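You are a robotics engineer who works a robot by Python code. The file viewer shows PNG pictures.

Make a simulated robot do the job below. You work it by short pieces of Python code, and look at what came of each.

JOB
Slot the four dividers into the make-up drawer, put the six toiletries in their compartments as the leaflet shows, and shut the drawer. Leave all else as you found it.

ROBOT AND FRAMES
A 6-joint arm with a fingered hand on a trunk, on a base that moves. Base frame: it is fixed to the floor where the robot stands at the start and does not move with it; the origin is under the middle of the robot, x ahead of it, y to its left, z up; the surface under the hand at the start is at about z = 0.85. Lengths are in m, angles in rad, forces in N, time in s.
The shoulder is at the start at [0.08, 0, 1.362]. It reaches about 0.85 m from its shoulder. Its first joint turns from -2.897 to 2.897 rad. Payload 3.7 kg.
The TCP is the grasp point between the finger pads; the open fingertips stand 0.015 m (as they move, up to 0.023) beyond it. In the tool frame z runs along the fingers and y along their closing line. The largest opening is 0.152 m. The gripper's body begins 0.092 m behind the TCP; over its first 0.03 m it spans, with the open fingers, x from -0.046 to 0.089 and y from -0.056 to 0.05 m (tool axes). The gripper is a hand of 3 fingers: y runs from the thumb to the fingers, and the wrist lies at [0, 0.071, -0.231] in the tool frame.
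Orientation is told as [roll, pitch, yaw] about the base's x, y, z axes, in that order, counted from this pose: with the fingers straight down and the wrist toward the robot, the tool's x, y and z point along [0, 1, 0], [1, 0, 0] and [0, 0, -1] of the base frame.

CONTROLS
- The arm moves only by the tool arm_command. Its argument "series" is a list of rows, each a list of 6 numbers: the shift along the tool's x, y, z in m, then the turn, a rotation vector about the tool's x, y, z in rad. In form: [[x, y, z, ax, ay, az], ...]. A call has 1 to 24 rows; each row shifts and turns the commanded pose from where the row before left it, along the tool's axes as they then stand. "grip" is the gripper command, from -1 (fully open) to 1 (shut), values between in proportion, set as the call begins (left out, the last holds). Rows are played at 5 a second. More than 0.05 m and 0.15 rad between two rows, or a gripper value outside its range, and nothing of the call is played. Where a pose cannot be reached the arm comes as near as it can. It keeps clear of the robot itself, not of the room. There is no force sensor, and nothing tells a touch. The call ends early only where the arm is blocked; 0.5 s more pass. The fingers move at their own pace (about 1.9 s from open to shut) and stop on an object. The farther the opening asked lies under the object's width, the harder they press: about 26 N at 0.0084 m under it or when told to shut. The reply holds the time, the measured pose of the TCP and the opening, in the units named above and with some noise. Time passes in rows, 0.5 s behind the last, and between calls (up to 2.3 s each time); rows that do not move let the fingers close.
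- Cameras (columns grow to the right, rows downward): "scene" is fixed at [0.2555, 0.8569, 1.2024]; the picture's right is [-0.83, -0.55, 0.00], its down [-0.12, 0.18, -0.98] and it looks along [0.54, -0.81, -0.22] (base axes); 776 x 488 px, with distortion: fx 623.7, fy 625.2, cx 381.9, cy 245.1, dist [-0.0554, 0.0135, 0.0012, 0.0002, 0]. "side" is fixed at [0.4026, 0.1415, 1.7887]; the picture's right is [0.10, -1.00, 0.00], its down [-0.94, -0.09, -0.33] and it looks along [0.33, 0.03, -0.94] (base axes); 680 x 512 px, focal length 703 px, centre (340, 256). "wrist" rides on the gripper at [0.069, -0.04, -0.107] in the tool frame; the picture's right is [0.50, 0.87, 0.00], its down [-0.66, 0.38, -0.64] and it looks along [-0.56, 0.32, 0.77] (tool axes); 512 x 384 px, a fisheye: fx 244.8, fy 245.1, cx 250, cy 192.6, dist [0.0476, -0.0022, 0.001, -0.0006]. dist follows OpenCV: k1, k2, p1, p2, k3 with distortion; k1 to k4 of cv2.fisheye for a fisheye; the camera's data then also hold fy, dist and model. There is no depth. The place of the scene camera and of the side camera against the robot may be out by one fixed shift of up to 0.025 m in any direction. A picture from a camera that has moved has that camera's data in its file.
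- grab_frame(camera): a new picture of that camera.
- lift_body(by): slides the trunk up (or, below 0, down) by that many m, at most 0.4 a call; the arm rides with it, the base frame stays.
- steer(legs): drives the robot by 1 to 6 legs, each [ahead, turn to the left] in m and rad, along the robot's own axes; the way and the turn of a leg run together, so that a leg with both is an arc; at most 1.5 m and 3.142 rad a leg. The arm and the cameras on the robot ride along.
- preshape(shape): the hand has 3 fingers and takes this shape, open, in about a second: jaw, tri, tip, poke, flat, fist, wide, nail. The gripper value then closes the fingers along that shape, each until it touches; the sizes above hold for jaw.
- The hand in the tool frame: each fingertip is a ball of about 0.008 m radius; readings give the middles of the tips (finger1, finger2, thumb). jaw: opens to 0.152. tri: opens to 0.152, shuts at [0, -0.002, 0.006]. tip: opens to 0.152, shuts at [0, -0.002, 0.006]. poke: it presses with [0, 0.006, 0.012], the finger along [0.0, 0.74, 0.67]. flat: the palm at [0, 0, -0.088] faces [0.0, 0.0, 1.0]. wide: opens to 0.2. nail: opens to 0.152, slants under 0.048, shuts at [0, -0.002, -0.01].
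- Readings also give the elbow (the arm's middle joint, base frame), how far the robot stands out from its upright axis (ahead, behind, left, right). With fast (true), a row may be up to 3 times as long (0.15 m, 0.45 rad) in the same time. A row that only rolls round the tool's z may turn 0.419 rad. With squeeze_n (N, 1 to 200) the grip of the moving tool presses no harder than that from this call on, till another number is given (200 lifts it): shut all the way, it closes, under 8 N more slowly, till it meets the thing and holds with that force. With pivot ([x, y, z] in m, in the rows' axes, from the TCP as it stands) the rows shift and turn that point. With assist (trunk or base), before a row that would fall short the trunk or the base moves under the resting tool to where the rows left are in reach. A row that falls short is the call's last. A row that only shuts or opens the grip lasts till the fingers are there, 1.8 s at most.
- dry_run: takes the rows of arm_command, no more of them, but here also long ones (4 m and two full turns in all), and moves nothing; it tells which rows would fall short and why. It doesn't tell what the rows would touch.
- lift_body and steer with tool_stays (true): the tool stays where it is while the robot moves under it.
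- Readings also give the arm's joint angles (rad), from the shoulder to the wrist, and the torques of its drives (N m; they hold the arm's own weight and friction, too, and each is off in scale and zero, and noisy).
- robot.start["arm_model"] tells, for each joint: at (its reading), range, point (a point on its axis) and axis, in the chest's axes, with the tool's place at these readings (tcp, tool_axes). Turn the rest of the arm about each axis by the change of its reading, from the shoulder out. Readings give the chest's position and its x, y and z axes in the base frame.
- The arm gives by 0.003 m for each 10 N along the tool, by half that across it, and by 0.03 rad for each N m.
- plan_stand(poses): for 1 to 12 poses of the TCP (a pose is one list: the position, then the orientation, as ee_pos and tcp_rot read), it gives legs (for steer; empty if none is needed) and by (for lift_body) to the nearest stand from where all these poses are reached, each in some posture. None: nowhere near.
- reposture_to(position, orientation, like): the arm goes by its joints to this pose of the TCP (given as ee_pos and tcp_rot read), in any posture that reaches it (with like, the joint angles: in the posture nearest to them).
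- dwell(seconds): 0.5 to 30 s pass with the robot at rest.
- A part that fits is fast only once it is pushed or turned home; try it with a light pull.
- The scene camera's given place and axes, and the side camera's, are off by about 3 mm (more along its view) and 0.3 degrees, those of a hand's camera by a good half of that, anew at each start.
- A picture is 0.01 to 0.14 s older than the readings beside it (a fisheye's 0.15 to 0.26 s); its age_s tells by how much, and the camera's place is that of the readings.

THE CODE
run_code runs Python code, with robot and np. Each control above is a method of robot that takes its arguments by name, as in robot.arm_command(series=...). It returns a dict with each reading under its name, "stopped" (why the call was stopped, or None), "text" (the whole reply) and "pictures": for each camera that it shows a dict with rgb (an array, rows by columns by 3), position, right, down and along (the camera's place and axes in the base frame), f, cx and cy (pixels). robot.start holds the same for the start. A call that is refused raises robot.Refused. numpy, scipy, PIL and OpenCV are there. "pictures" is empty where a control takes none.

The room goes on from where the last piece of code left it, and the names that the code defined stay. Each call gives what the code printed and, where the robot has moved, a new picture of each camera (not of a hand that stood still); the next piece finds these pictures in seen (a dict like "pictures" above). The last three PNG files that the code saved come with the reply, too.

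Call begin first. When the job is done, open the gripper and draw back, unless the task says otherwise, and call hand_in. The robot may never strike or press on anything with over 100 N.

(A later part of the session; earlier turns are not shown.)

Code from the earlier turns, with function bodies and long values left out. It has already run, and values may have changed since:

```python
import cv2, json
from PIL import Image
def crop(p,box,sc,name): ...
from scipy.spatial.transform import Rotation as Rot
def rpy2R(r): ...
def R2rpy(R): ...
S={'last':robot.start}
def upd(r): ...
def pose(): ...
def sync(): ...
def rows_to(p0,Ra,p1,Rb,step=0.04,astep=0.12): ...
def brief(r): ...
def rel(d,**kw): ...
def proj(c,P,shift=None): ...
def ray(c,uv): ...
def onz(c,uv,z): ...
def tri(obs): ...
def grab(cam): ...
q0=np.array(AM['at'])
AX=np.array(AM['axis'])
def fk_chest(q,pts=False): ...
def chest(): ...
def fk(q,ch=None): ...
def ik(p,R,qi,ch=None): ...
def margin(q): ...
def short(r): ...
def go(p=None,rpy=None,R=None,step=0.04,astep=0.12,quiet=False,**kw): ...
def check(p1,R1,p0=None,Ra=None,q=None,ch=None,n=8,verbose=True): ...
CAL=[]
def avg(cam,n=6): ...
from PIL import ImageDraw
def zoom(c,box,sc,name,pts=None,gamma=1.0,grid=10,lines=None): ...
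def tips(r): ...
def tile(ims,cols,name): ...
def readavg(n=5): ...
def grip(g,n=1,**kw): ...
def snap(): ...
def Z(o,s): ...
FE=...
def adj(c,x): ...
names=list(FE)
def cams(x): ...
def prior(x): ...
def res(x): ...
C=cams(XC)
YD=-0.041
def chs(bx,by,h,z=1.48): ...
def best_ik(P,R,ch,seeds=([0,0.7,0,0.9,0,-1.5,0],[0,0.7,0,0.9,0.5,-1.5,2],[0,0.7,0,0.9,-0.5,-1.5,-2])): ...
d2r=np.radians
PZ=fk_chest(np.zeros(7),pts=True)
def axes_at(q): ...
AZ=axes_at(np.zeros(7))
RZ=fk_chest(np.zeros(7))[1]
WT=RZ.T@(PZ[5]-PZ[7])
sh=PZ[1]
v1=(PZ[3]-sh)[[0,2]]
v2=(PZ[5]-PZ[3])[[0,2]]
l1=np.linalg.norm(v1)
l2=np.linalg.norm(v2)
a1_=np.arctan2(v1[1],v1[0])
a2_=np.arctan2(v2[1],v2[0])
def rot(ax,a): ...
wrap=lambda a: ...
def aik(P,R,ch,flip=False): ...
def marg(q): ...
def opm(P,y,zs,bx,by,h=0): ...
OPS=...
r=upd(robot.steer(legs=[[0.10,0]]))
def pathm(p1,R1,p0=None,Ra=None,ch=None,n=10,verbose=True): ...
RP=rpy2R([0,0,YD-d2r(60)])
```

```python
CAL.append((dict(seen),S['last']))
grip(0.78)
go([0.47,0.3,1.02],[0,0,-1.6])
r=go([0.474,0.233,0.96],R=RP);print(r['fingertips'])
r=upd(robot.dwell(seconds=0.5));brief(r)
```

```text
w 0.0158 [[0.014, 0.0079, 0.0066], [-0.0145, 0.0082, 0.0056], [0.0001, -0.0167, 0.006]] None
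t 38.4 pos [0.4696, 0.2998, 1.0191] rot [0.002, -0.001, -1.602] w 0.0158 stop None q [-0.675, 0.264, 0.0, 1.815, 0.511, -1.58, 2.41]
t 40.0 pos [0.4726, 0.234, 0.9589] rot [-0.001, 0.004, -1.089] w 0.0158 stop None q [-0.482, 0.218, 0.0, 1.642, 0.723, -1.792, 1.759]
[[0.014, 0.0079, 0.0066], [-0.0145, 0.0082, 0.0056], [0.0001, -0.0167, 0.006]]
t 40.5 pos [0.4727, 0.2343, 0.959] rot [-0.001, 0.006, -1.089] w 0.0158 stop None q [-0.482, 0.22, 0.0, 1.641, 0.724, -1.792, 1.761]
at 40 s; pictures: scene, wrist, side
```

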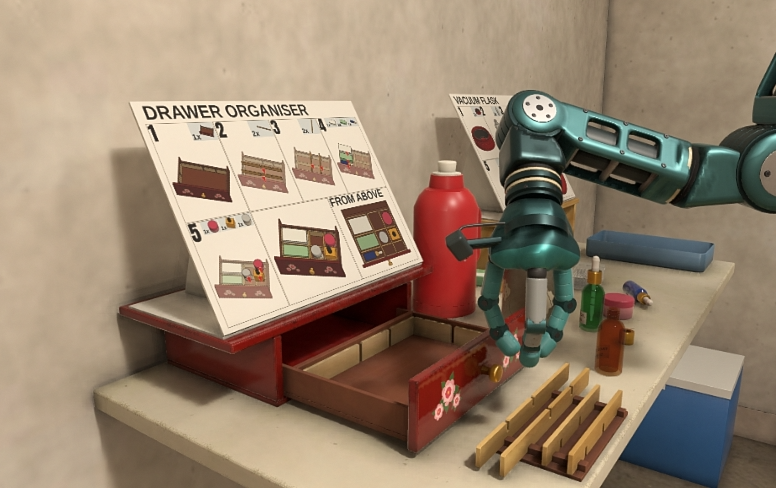

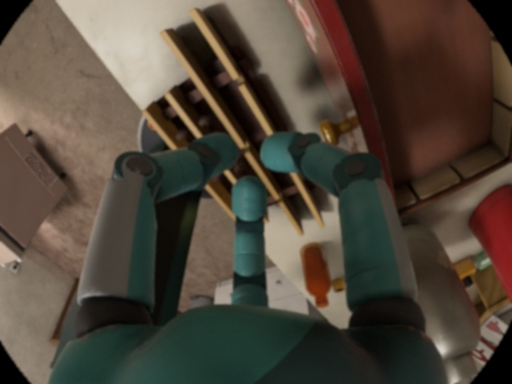

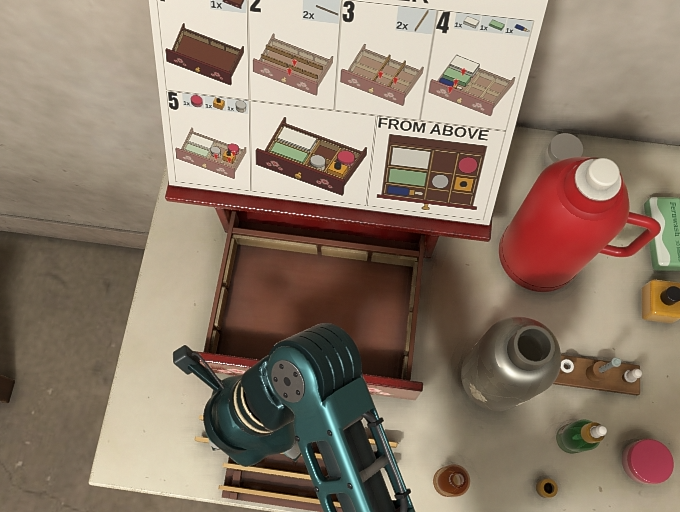

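```python
def withcam(img,cam): 
    c=dict(C[cam]);c['rgb']=img['rgb'];return c
PF={n:tri([(C['side'],FE[n][0]),(C['scene'],FE[n][1])])[0] for n in names}
W1=avg('wrist',5);R_1=S['last']
pts=proj(W1,np.array(list(PF.values())))
zoom(W1,(130,0,350,250),5,'a.png',pts=pts,gamma=0.7)
zoom(W1,(300,0,512,250),5,'b.png',pts=pts,gamma=0.7)
S1=withcam(avg('scene',4),'scene')
zoom(S1,(460,280,600,400),8,'c.png',pts=proj(S1,tips(R_1)),gamma=0.7)
p,R=pose();print(R.T@(W1['position']-p),R.T@W1['right'],R.T@W1['down'],R.T@W1['along'])
```

```text
[ 0.0688 -0.0402 -0.1071] [ 0.5002  0.866  -0.0017] [-0.6626  0.3815 -0.6445] [-0.5575  0.3235  0.7645]
at 40 s; pictures: a.png, b.png, c.png
```

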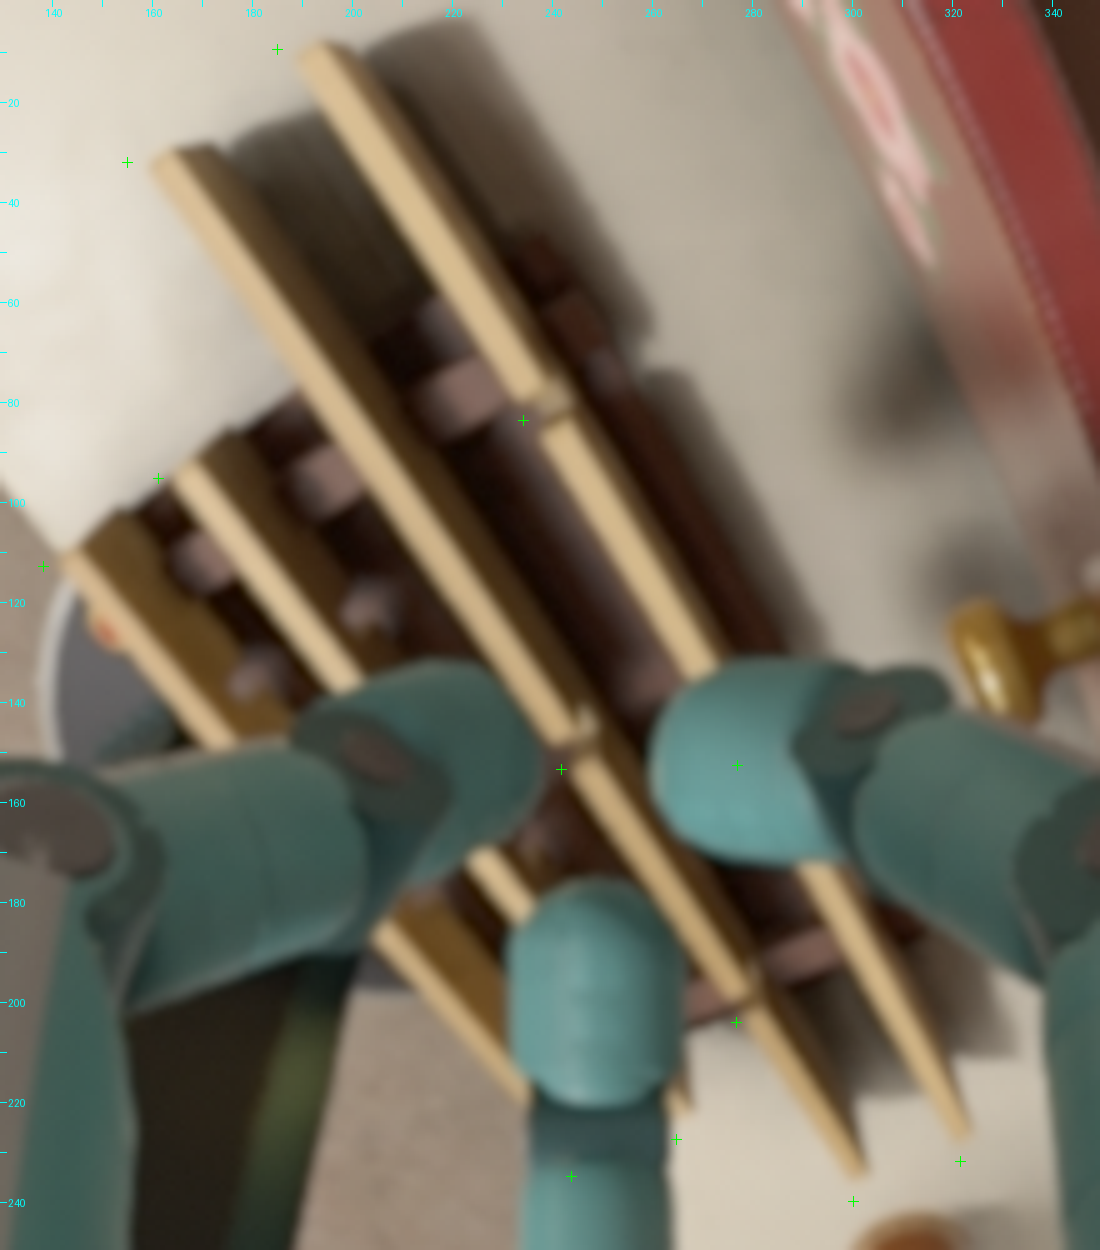

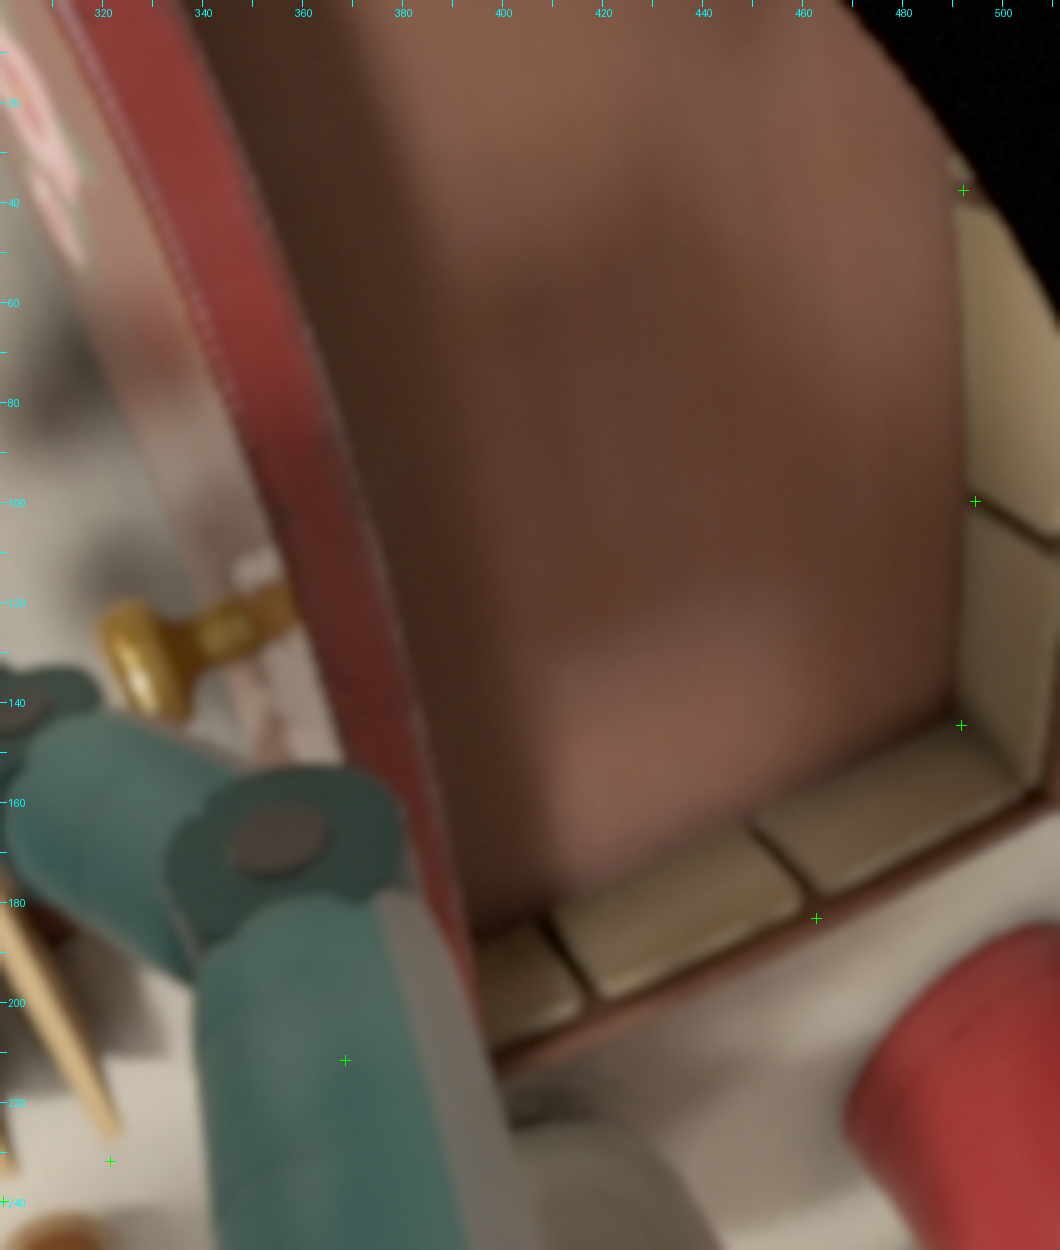

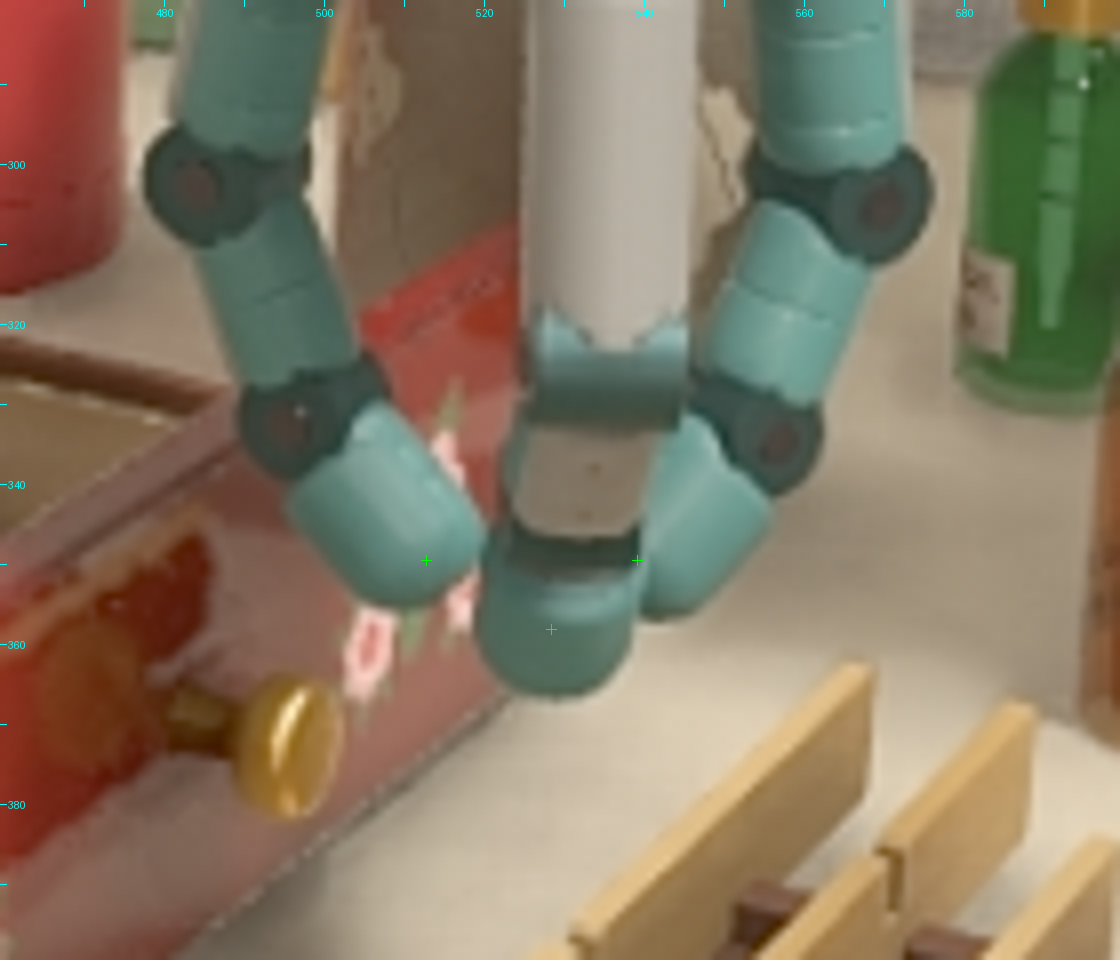

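```python
V={}
def view(name,n=4,fixed=True):
    r=upd(robot.dwell(seconds=0.5))
    w=avg('wrist',n);V[name]={'w':w,'r':r,'p':np.array(r['ee_pos']),'R':rpy2R(r['tcp_rot']),'cp':S['cp'].copy(),'cR':S['cR'].copy()}
    if fixed: V[name]['scene']=avg('scene',3);V[name]['side']=avg('side',3)
    return w
view('v1')
def gos(p,rpy=None,R=None,**kw):
    R1=R if R is not None else (S['cR'] if rpy is None else rpy2R(rpy))
    m=pathm(p,R1,verbose=False)
    if m<0.02: raise RuntimeError('path margin %.2f'%m)
    return go(p,R=R1,**kw)
gos([0.50,0.24,1.0],[0,0,d2r(-90)])
gos([0.56,0.22,1.02],[0,0,d2r(-95)]);view('v2')
gos([0.60,0.12,1.02],[0,0,d2r(-150)]);view('v3')
gos([0.50,0.10,1.0],[0,0,d2r(-150)]);view('v4')
tile([Image.fromarray(V[k]['w']['rgb'].astype(np.uint8)) for k in('v1','v2','v3','v4')],2,'a.png')
```

```text
t 42.5 pos [0.5005, 0.2401, 0.9985] rot [-0.005, -0.001, -1.573] w 0.0158 stop None q [-0.489, 0.23, 0.0, 1.784, 0.604, -1.63, 2.22]
t 43.5 pos [0.5595, 0.2209, 1.0186] rot [-0.004, -0.002, -1.655] w 0.0158 stop None q [-0.384, 0.363, 0.0, 1.662, 0.613, -1.649, 2.21]
t 46.1 pos [0.5985, 0.1209, 1.019] rot [-0.001, 0.003, -2.622] w 0.0158 stop None q [-0.236, 0.264, 0.0, 1.815, 0.188, -1.401, 2.889]
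t 47.7 pos [0.4995, 0.1024, 0.999] rot [-0.001, 0.003, -2.618] w 0.0158 stop None q [-0.251, -0.042, 0.0, 2.129, 0.178, -1.408, 2.901]
at 48 s; pictures: scene, wrist, side, a.png
```

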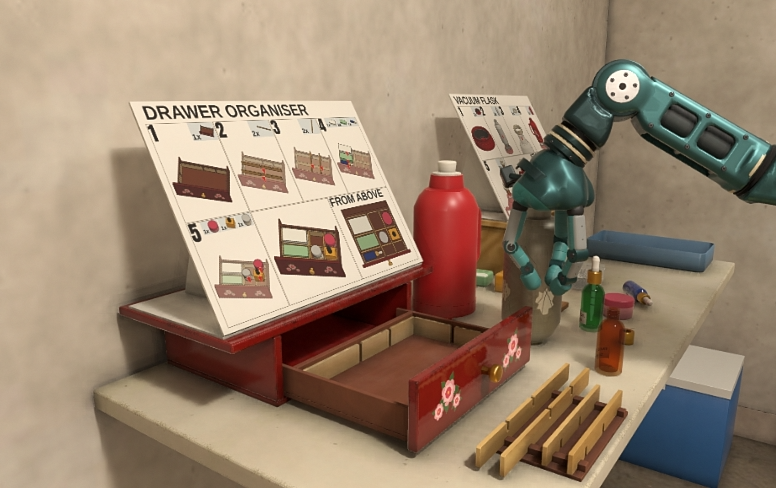

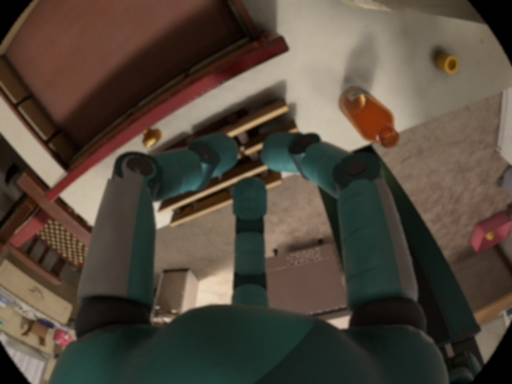

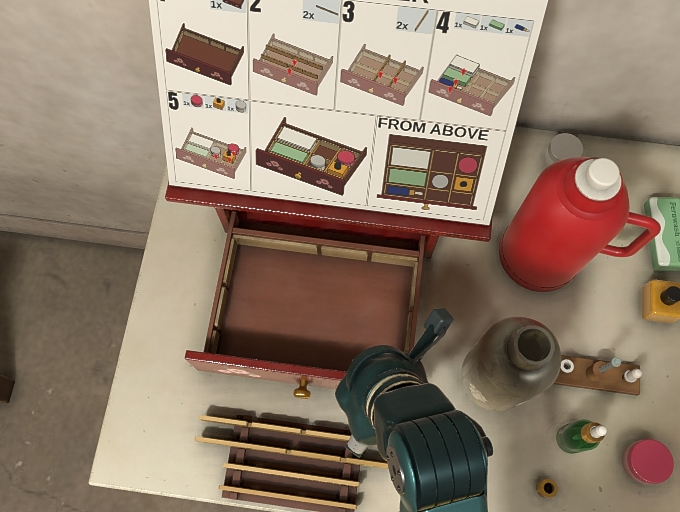

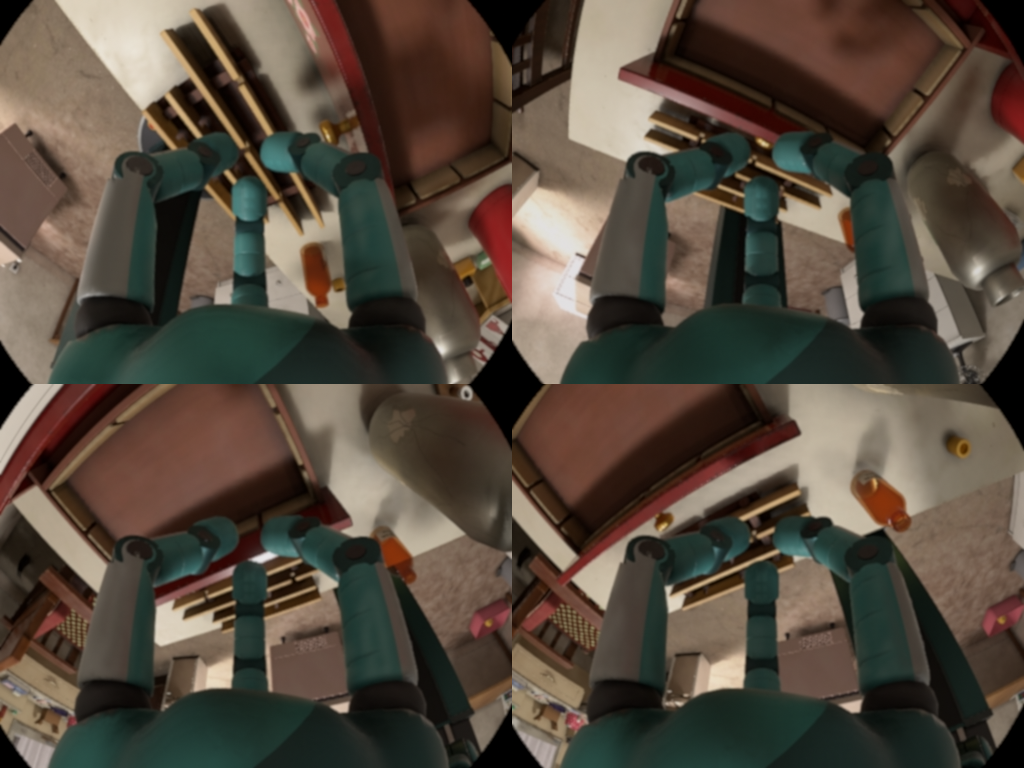

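```python
for n,A_,B_ in [('thermos cap',(598,176),(445,162)),('flask mouth',(533,345),(537,199)),('green tip',(600,430),(596,257)),('pink top',(652,461),(619,298)),('lid L',(166,190),(232,346)),('amber top',(455,478),(612,308)),('leaf BR',(490,223),(425,265)),('leaf BL',(169,184),(224,335))]:
    print(n,*tri([(C['side'],A_),(C['scene'],B_)]))
print('leaf title R',tri([(C['side'],(425,5)),(C['scene'],(305,112))]))
# obstacles: signed distances
def sd_cyl(P,c,r,z0,z1):
    d=np.c_[np.hypot(P[:,0]-c[0],P[:,1]-c[1])-r,np.maximum(z0-P[:,2],P[:,2]-z1)]
    return np.linalg.norm(np.maximum(d,0),axis=1)+np.minimum(d.max(1),0)
def sd_box(P,c,h,R=np.eye(3)):
    d=np.abs((P-np.array(c))@R)-np.array(h)
    return np.linalg.norm(np.maximum(d,0),axis=1)+np.minimum(d.max(1),0)
Rz=lambda a:Rot.from_euler('z',a).as_matrix()
RD=Rz(YD)
OBS={'table':lambda P:sd_box(P,[0.665,-0.25,0.835],[0.30,0.72,0.015],RD),
'flask':lambda P:sd_cyl(P,(0.57,-0.042),0.052,0.85,1.09),
'thermos':lambda P:sd_cyl(P,(0.754,-0.098),0.058,0.85,1.128),
'thandle':lambda P:sd_box(P,[0.73,-0.175,0.99],[0.025,0.04,0.08]),
'amber':lambda P:sd_cyl(P,(0.436,0.013),0.021,0.85,0.955),
'green':lambda P:sd_cyl(P,(0.503,-0.146),0.021,0.85,0.985),
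'front':lambda P:sd_box(P,[0.5427,0.2025,0.905],[0.005,0.145,0.04],RD),
'knob':lambda P:sd_cyl(P,(0.524,0.2025),0.012,0.895,0.917),
'cab':lambda P:sd_box(P,[0.85,0.19,0.905],[0.10,0.21,0.055],RD),
'leaf':lambda P:sd_box(P,[0.83,0.19,1.075],[0.005,0.21,0.14],RD@Rot.from_euler('y',d2r(30)).as_matrix()),
'wall':lambda P:0.95+0.041*P[:,1]-P[:,0]}
def finger_pts(r):
    # (radius,z,ball radius) along one finger for tip radius r
    t=np.clip((r-0.014)/0.07,0,1.4)
    tip=np.array([r,0.006]);dj=np.array([r+0.018*(1-min(t,1))**1.3,-0.009-0.008*min(t,1)]);mj=np.array([0.052+0.024*t,-0.040-0.008*min(t,1)]);bj=np.array([0.048,-0.095])
    o=[]
    for A_,B_,n in((tip,dj,3),(dj,mj,4),(mj,bj,4)):
        for s_ in np.linspace(0,1,n,endpoint=False): o.append(A_+s_*(B_-A_))
    return np.array(o)
HELD=[np.zeros((0,4))]
def hand_spheres(r):
    o=[];L=[]
    for ang in(30,150,270):
        for k,(rr,z) in enumerate(finger_pts(r)): o.append([rr*np.cos(d2r(ang)),rr*np.sin(d2r(ang)),z,0.0085 if k<2 else 0.0105]);L.append('fing')
    for ang in range(0,360,60): o.append([0.03*np.cos(d2r(ang+30)),0.03*np.sin(d2r(ang+30)),-0.115,0.03]);L.append('palm')
    o+= [[0,0.01,-0.15,0.048],[0,0.04,-0.19,0.045],[0,0.071,-0.231,0.052],[0.08,-0.046,-0.12,0.026]];L+=['wr','wr','wr','cam']
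    for h_ in HELD[0]: o.append(list(h_));L.append('held')
    return np.array(o),L
def clear(q,ch=None,r=None,skip=()):
    ch=ch or chest()
    if r is None: r=np.mean(np.linalg.norm(np.array(S['last']['fingertips'])[:,:2],axis=1))
    p,R=fk(q,ch);H,L=hand_spheres(r);P=p+H[:,:3]@R.T;rad=H[:,3];L=list(L)
    J=ch[0]+fk_chest(q,pts=True)@ch[1].T
    ex=[J[3]+s_*(J[5]-J[3]) for s_ in np.linspace(0,1,6)]+[J[1]+s_*(J[3]-J[1]) for s_ in (0.3,0.6,0.8)]
    P=np.r_[P,ex];rad=np.r_[rad,[0.07,0.06,0.05,0.048,0.048,0.05,0.06,0.06,0.065]];L+=['fore']*6+['upper']*3
    out=[]
    for n,f in OBS.items():
        if n in skip: continue
        d=f(P)-rad;i=d.argmin();out.append((round(float(d[i]),3),n,L[i]))
    return sorted(out)
def jpath(qs_,n=12):
    out=[]
    for A_,B_ in zip(qs_[:-1],qs_[1:]): out+=[A_+t*(B_-A_) for t in np.linspace(0,1,n+1)[1:]]
    return out
def pathclear(qs,**kw):
    best={}
    for q in qs:
        for d,n,l in clear(q,**kw):
            if n not in best or d<best[n][0]: best[n]=(d,n,l)
    return sorted(best.values())[:4]
def qnow(): return aik(S['cp'],S['cR'],chest())
qa=aik([0.48,0.25,1.02],rpy2R([0,0,d2r(-90)]),chest());qb=aik([0.60,0.2,1.02],rpy2R([0,0,d2r(120)]),chest());print(qa,qb)
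for q in jpath([qa,qb],8): p,R=fk(q);print(p,np.degrees(R2rpy(R)).round(),clear(q)[:2])
print(clear(aik([0.6,0.12,1.02],rpy2R([0,0,d2r(-150)]),chest()))[:2])
```

```text
thermos cap [ 0.7494 -0.0967  1.1186] [array([-1.2, -3.1]), array([1.9, 0.6])]
flask mouth [ 0.5678 -0.0402  1.0787] [array([-0.1, -0.4]), array([0.2, 0. ])]
green tip [ 0.5009 -0.1407  0.9792] [array([-0. , -0.1]), array([ 0., -0.])]
pink top [ 0.4801 -0.2341  0.8903] [array([0.1, 0.4]), array([-0.3, -0.1])]
lid L [0.7542 0.4026 0.9555] [array([1.8, 3.2]), array([-3.8, -1.9])]
amber top [0.4353 0.0152 0.9494] [array([-0. , -0.1]), array([ 0., -0.])]
leaf BR [ 0.7467 -0.0166  0.9583] [array([0.8, 2.2]), array([-1.8, -0.6])]
leaf BL [0.7633 0.4004 0.9638] [array([0.2, 0.3]), array([-0.4, -0.2])]
leaf title R (array([0.8851, 0.1035, 1.2012]), [array([-2.1, -4.1]), array([2.6, 1.5])])
[-0.5429  0.2137  0.      1.8897  0.587  -1.6748  2.305 ] [-0.6005  0.543   0.      1.3541 -0.7344 -1.8664 -1.73  ]
[0.5502 0.2314 1.0185] [ 17. -12. -72.] [(0.056, 'front', 'fing'), (0.086, 'knob', 'fing')]
[0.608  0.2283 1.0319] [ 26. -29. -53.] [(0.075, 'front', 'fing'), (0.114, 'knob', 'fing')]
[0.6472 0.2397 1.0472] [ 21. -46. -26.] [(0.086, 'front', 'fing'), (0.121, 'cab', 'fing')]
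[0.6656 0.258  1.0535] [  0. -54.  15.] [(0.094, 'front', 'fing'), (0.11, 'leaf', 'fing')]
[0.6649 0.2712 1.0468] [-21. -46.  56.] [(0.102, 'front', 'fing'), (0.106, 'cab', 'fing')]
[0.6496 0.2684 1.0314] [-25. -29.  82.] [(0.104, 'front', 'cam'), (0.107, 'cab', 'fing')]
[0.6258 0.2438 1.0183] [-17. -12. 102.] [(0.078, 'front', 'fing'), (0.118, 'knob', 'fing')]
[0.5999 0.2    1.0199] [ -0.   0. 120.] [(0.069, 'front', 'fing'), (0.096, 'flask', 'cam')]
[(0.051, 'flask', 'fing'), (0.072, 'front', 'fing')]
at 48 s; pictures: none, as the robot has not moved
```

```python
def turn_path(W,y0,y1,ch=None,lim=-1.92,dy=6):
    ch=ch or chest();shp=ch[0]+ch[1]@sh;d=np.array(W)-shp;d[2]=0;d/=np.linalg.norm(d);ax=np.cross(d,[0,0,1.])
    out=[]
    for y in np.linspace(y0,y1,int(abs(y1-y0)/dy)+1):
        for th in np.arange(0,70,1.):
            R=rot(ax,d2r(th))@rpy2R([0,0,d2r(y)]);p=np.array(W)-R@WT;q=aik(p,R,ch)
            if q is not None and q[5]>lim: break
        out.append((p,R,q,th))
    return out
def follow(poses,step=0.04,astep=0.12,**kw):
    rows=[];p0,Ra=S['cp'],S['cR']
    for x in poses:
        rows+=rows_to(p0,Ra,np.array(x[0]),x[1],step,astep);p0,Ra=np.array(x[0]),x[1]
    for i in range(0,len(rows),24):
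        r=upd(robot.arm_command(series=rows[i:i+24],**kw))
        if short(r): print('SHORT/STOPPED',r['text']); sync(); raise RuntimeError('short')
    S['cp'],S['cR']=p0,Ra;brief(r);return r
def held_plate(pc,dirv,L,top,R,p):
    # spheres of a plate given in the base frame, stored in the tool frame
    o=[]
    for s_ in np.linspace(-L/2,L/2,11):
        for dz in(0.003,0.025): o.append(np.r_[R.T@(np.array([pc[0],pc[1],top-dz])+s_*np.array(dirv)-p),0.004])
    return np.array(o)
HELD[0]=held_plate([0.477,0.2057],RD[:,1],0.253,0.885,RP,np.array([0.474,0.233,0.887]))
for W in ([0.60,0.24,1.25],[0.62,0.24,1.25],[0.60,0.27,1.27]):
    TP=turn_path(W,-62,118);print(W,max(x[3] for x in TP),TP[0][3],TP[-1][3],TP[0][0],TP[-1][0],TP[15][2],pathclear([x[2] for x in TP]))
HELD[0]=np.zeros((0,4))
```

```text
[0.6, 0.24, 1.25] 36.0 0.0 0.0 [0.5668 0.3025 1.0194] [0.6332 0.1775 1.0194] [-0.5228  0.604   0.      1.2404  0.0221 -1.9141  0.0323] [(0.011, 'leaf', 'held'), (0.031, 'front', 'held'), (0.052, 'cab', 'held'), (0.069, 'flask', 'held')]
[0.62, 0.24, 1.25] 33.0 0.0 0.0 [0.5868 0.3025 1.0194] [0.6532 0.1775 1.0194] [-0.503   0.6663  0.      1.1234  0.0085 -1.912   0.0125] [(-0.005, 'leaf', 'held'), (0.037, 'front', 'held'), (0.043, 'cab', 'held'), (0.07, 'flask', 'held')]
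[0.6, 0.27, 1.27] 37.0 0.0 0.0 [0.5668 0.3325 1.0394] [0.6332 0.2075 1.0394] [-0.5749  0.6686  0.      1.1953  0.0576 -1.9141  0.0842] [(0.023, 'leaf', 'held'), (0.046, 'front', 'held'), (0.069, 'cab', 'held'), (0.095, 'knob', 'held')]
at 48 s; pictures: none, as the robot has not moved
```

```python
def lin(p0,Ra,p1,R1,n=8):
    rv=Rot.from_matrix(Ra.T@R1).as_rotvec();o=[]
    for t in np.linspace(0,1,n+1)[1:]:
        p=np.array(p0)+t*(np.array(p1)-np.array(p0));R=Ra@Rot.from_rotvec(t*rv).as_matrix();o.append((p,R,aik(p,R,chest())))
    return o
def report(path,**kw):
    qs=[x[2] for x in path];m=min(marg(q) for q in qs)
    if m<=-1: print('unreachable',[q is not None for q in qs]);return -1,None
    jump=np.abs(np.diff(qs,axis=0)).max() if len(qs)>1 else 0
    pc=pathclear(qs,**kw);print('margin %.2f jump %.2f'%(m,jump),pc);return m,pc
HELD[0]=held_plate([0.477,0.2057],RD[:,1],0.253,0.885,RP,np.array([0.474,0.233,0.887]))
R120=rpy2R([0,0,YD+d2r(120)])
TP=turn_path([0.52,0.37,1.26],-62,118);print(max(x[3] for x in TP),TP[0][3],TP[-1][3],TP[0][0],TP[-1][0]);report(TP)
report(lin([0.474,0.233,0.95],RP,TP[0][0],TP[0][1]))
report(lin(TP[-1][0],TP[-1][1],[0.63,0.18,1.01],R120))
HELD[0]=np.zeros((0,4))
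p1=lin(S['cp'],S['cR'],[0.5,0.25,1.03],rpy2R([0,0,d2r(-100)]));p2=lin(p1[-1][0],p1[-1][1],TP[0][0],TP[0][1]);p3=lin(TP[-1][0],TP[-1][1],[0.60,0.2,1.01],R120)
m,pc=report(p1+p2+TP+p3)
if m>0.03 and pc[0][0]>0.02:
    follow(p1+p2+TP+p3);view('v5')
```

```text
35.0 0.0 5.0 [0.4868 0.4325 1.0294] [0.5669 0.3224 1.0282]
margin 0.09 jump 0.14 [(0.01, 'front', 'held'), (0.076, 'knob', 'held'), (0.101, 'table', 'held'), (0.107, 'cab', 'held')]
margin 0.26 jump 0.10 [(0.028, 'front', 'fing'), (0.034, 'knob', 'held'), (0.074, 'amber', 'held'), (0.079, 'table', 'held')]
margin 0.10 jump 0.04 [(0.048, 'front', 'held'), (0.075, 'flask', 'cam'), (0.079, 'knob', 'held'), (0.108, 'cab', 'fing')]
margin 0.09 jump 0.14 [(0.048, 'front', 'fing'), (0.054, 'flask', 'cam'), (0.083, 'knob', 'fing'), (0.087, 'amber', 'fing')]
t 62.3 pos [0.5998, 0.2007, 1.0079] rot [0.003, -0.003, 2.051] w 0.0158 stop None q [-0.597, 0.55, 0.0, 1.302, -0.726, -1.859, -1.67]
at 63 s; pictures: scene, wrist, side
```

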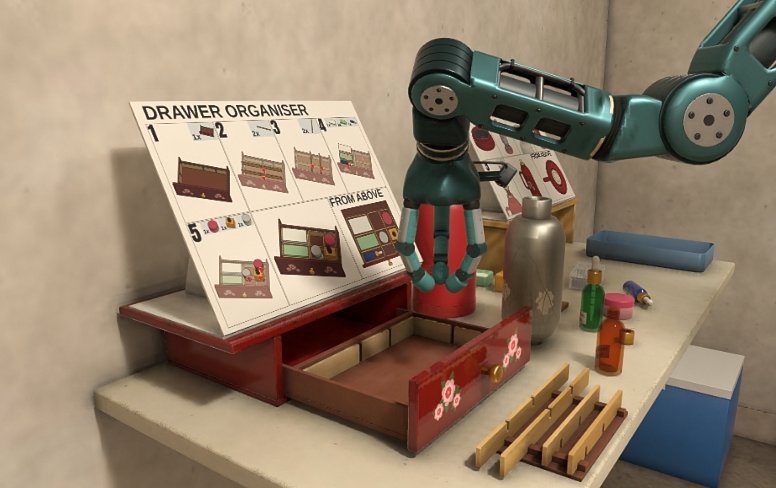

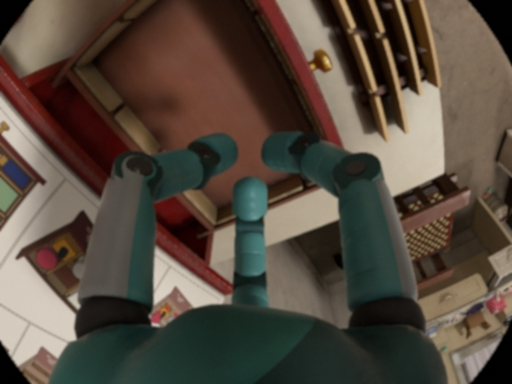

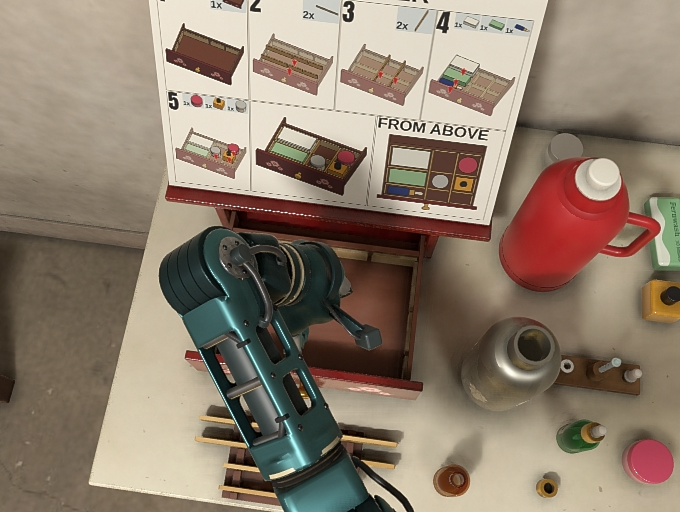

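```python
def mv(p,yaw=None,R=None,minc=0.01,skip=(),**kw):
    R1=R if R is not None else (S['cR'] if yaw is None else rpy2R([0,0,d2r(yaw)]))
    path=lin(S['cp'],S['cR'],p,R1);qs=[qnow()]+[x[2] for x in path]
    if any(q is None for q in qs): raise RuntimeError('unreachable')
    m=min(marg(q) for q in qs[1:]);pc=pathclear(qs[1:],skip=skip)
    if m<0.02 or pc[0][0]<minc or np.abs(np.diff(qs,axis=0)).max()>1.5: raise RuntimeError('margin %.2f clear %s'%(m,pc))
    return go(p,R=R1,**kw)
mv([0.63,0.22,0.985],150);view('v6')
mv([0.60,0.24,0.985],178);view('v7')
mv([0.47,0.24,0.985],178)
mv([0.447,0.24,0.94],178);view('v8')
tile([Image.fromarray(V[k]['w']['rgb'].astype(np.uint8)) for k in('v5','v6','v7','v8')],2,'a.png')
```

```text
t 64.2 pos [0.6312, 0.2227, 0.984] rot [0.003, -0.004, 2.622] w 0.0158 stop None q [-0.585, 0.534, 0.0, 1.236, -0.616, -1.442, -2.061]
t 66.0 pos [0.5999, 0.241, 0.9843] rot [0.003, 0.0, 3.106] w 0.0158 stop None q [-0.611, 0.405, 0.0, 1.456, -0.414, -1.295, -2.503]
t 67.9 pos [0.4698, 0.2409, 0.9835] rot [0.001, 0.002, 3.105] w 0.0158 stop None q [-0.838, 0.12, 0.0, 1.873, -0.517, -1.51, -2.367]
t 68.8 pos [0.4473, 0.2427, 0.9384] rot [0.003, 0.0, 3.105] w 0.0158 stop None q [-0.895, 0.051, 0.0, 1.785, -0.55, -1.403, -2.241]
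at 69 s; pictures: scene, wrist, side, a.png
```

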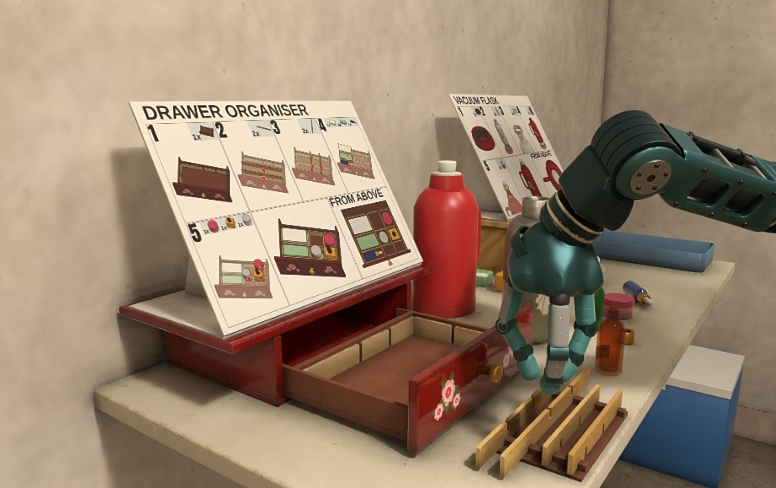

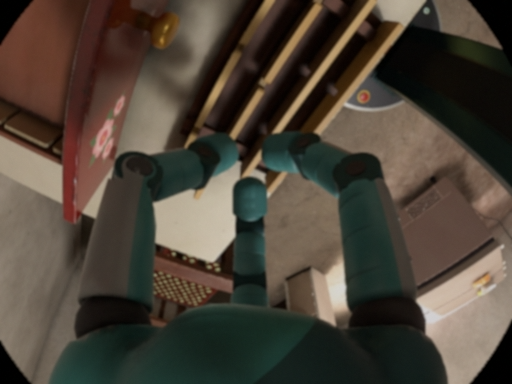

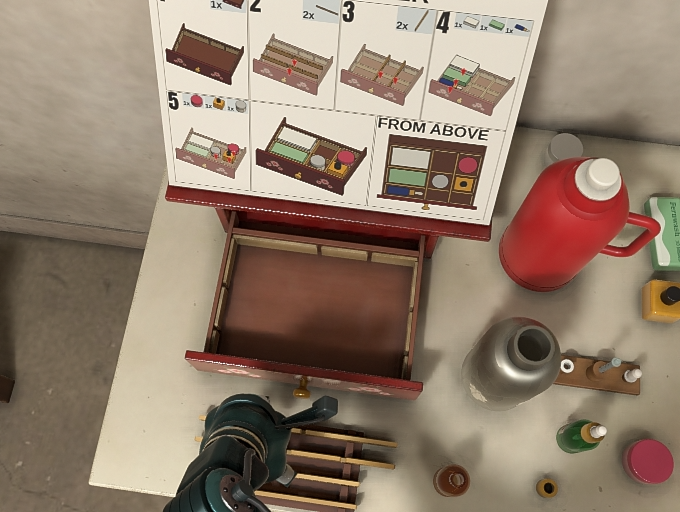

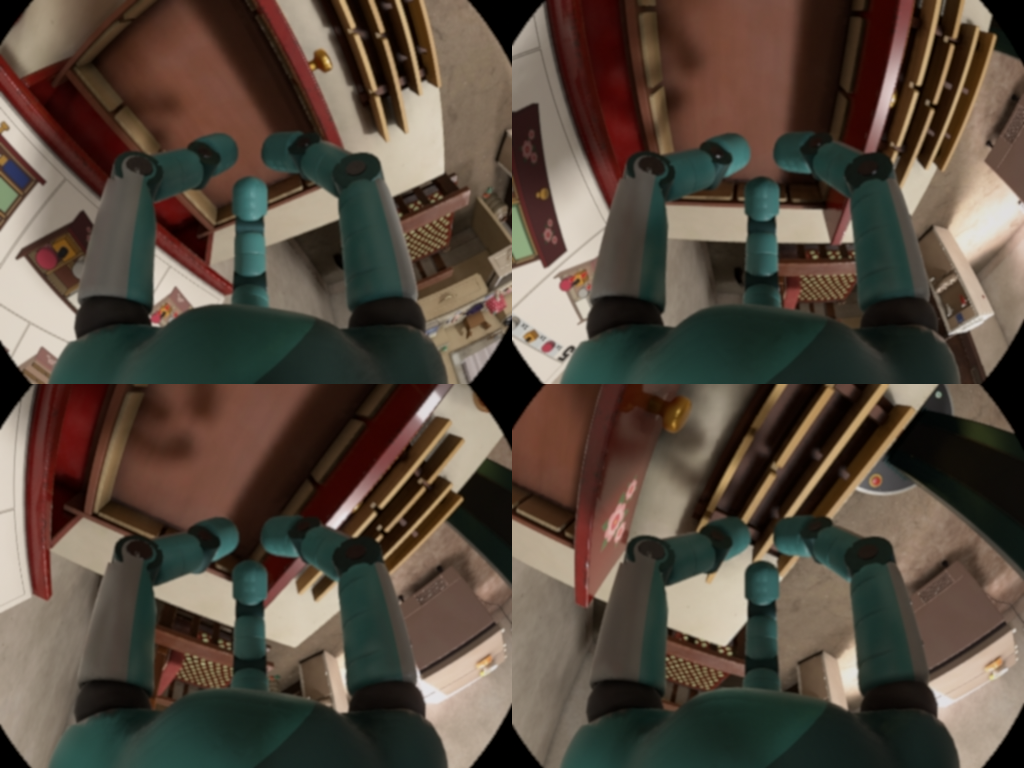

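```python
DO=np.array([0.6468,0.1995,0])
def dl(u,v,z): return DO+RD@np.array([u,v,z])
PF.update({'LBb':dl(0,0.122,0.873),'LFb':dl(-0.0585,0.122,0.873),'RBb':dl(0,-0.122,0.873),'RFb':dl(-0.0585,-0.122,0.873),
'FAb':dl(-0.094,0.006,0.873),'FBb':dl(-0.094,-0.062,0.873),'floorBL':dl(0.0695,0.122,0.873),
'tabFL':onz(C['side'],(89.5,484),0.85)})
stack=np.array([V[k]['w']['rgb'] for k in V]);g_=stack[...,1]-stack[...,0]
HM=cv2.dilate(((g_>8).sum(0)>=7).astype(np.uint8)|(stack.std(0).mean(-1)<9).astype(np.uint8),np.ones((5,5),np.uint8))
def patches(items,name,half=16,sc=6,cols=7,gamma=0.6):
    ims=[];meta=[]
    for k,(lab,c,uv) in enumerate(items):
        x0=int(round(uv[0]))-half;y0=int(round(uv[1]))-half
        im=zoom(c,(x0,y0,x0+2*half,y0+2*half),sc,None,pts=[uv],gamma=gamma,grid=0)
        d=ImageDraw.Draw(im);d.rectangle([0,0,im.width-1,im.height-1],outline=(255,255,255));d.text((3,2),'%d %s'%(k,' '.join(lab)),fill=(0,255,255));ims.append(im);meta.append((lab,x0,y0))
    tile(ims,cols,name);w=2*half*sc
    def conv(X,Y):
        k=int(Y//w)*cols+int(X//w);lab,x0,y0=meta[k];return lab,np.array([x0+(X%w)/sc-0.5,y0+(Y%w)/sc-0.5])
    return conv
use=['fpTLf','fpTRf','Abot','Bbot','floorBR','floorBL','LBb','LFb','RBb','RFb','FAb','FBb','tabFL','L1l','L1n1','L1n2','L1r','L2l','L2n1','L2n2','L2r','S1l','S1r','S2l','S2r']
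items=[]
for k in V:
    for n in use:
        uv=proj(V[k]['w'],PF[n])[0]
        if 6<uv[0]<506 and 6<uv[1]<378 and not HM[int(uv[1]),int(uv[0])] and np.hypot(uv[0]-250,uv[1]-192)<270: items.append(((k,n),V[k]['w'],uv))
print(len(items))
cv_=[patches(items[i*35:(i+1)*35],'abc'[i]+'.png') for i in range(3) if items[i*35:(i+1)*35]]
```

```text
113
at 69 s; pictures: a.png, b.png, c.png
```

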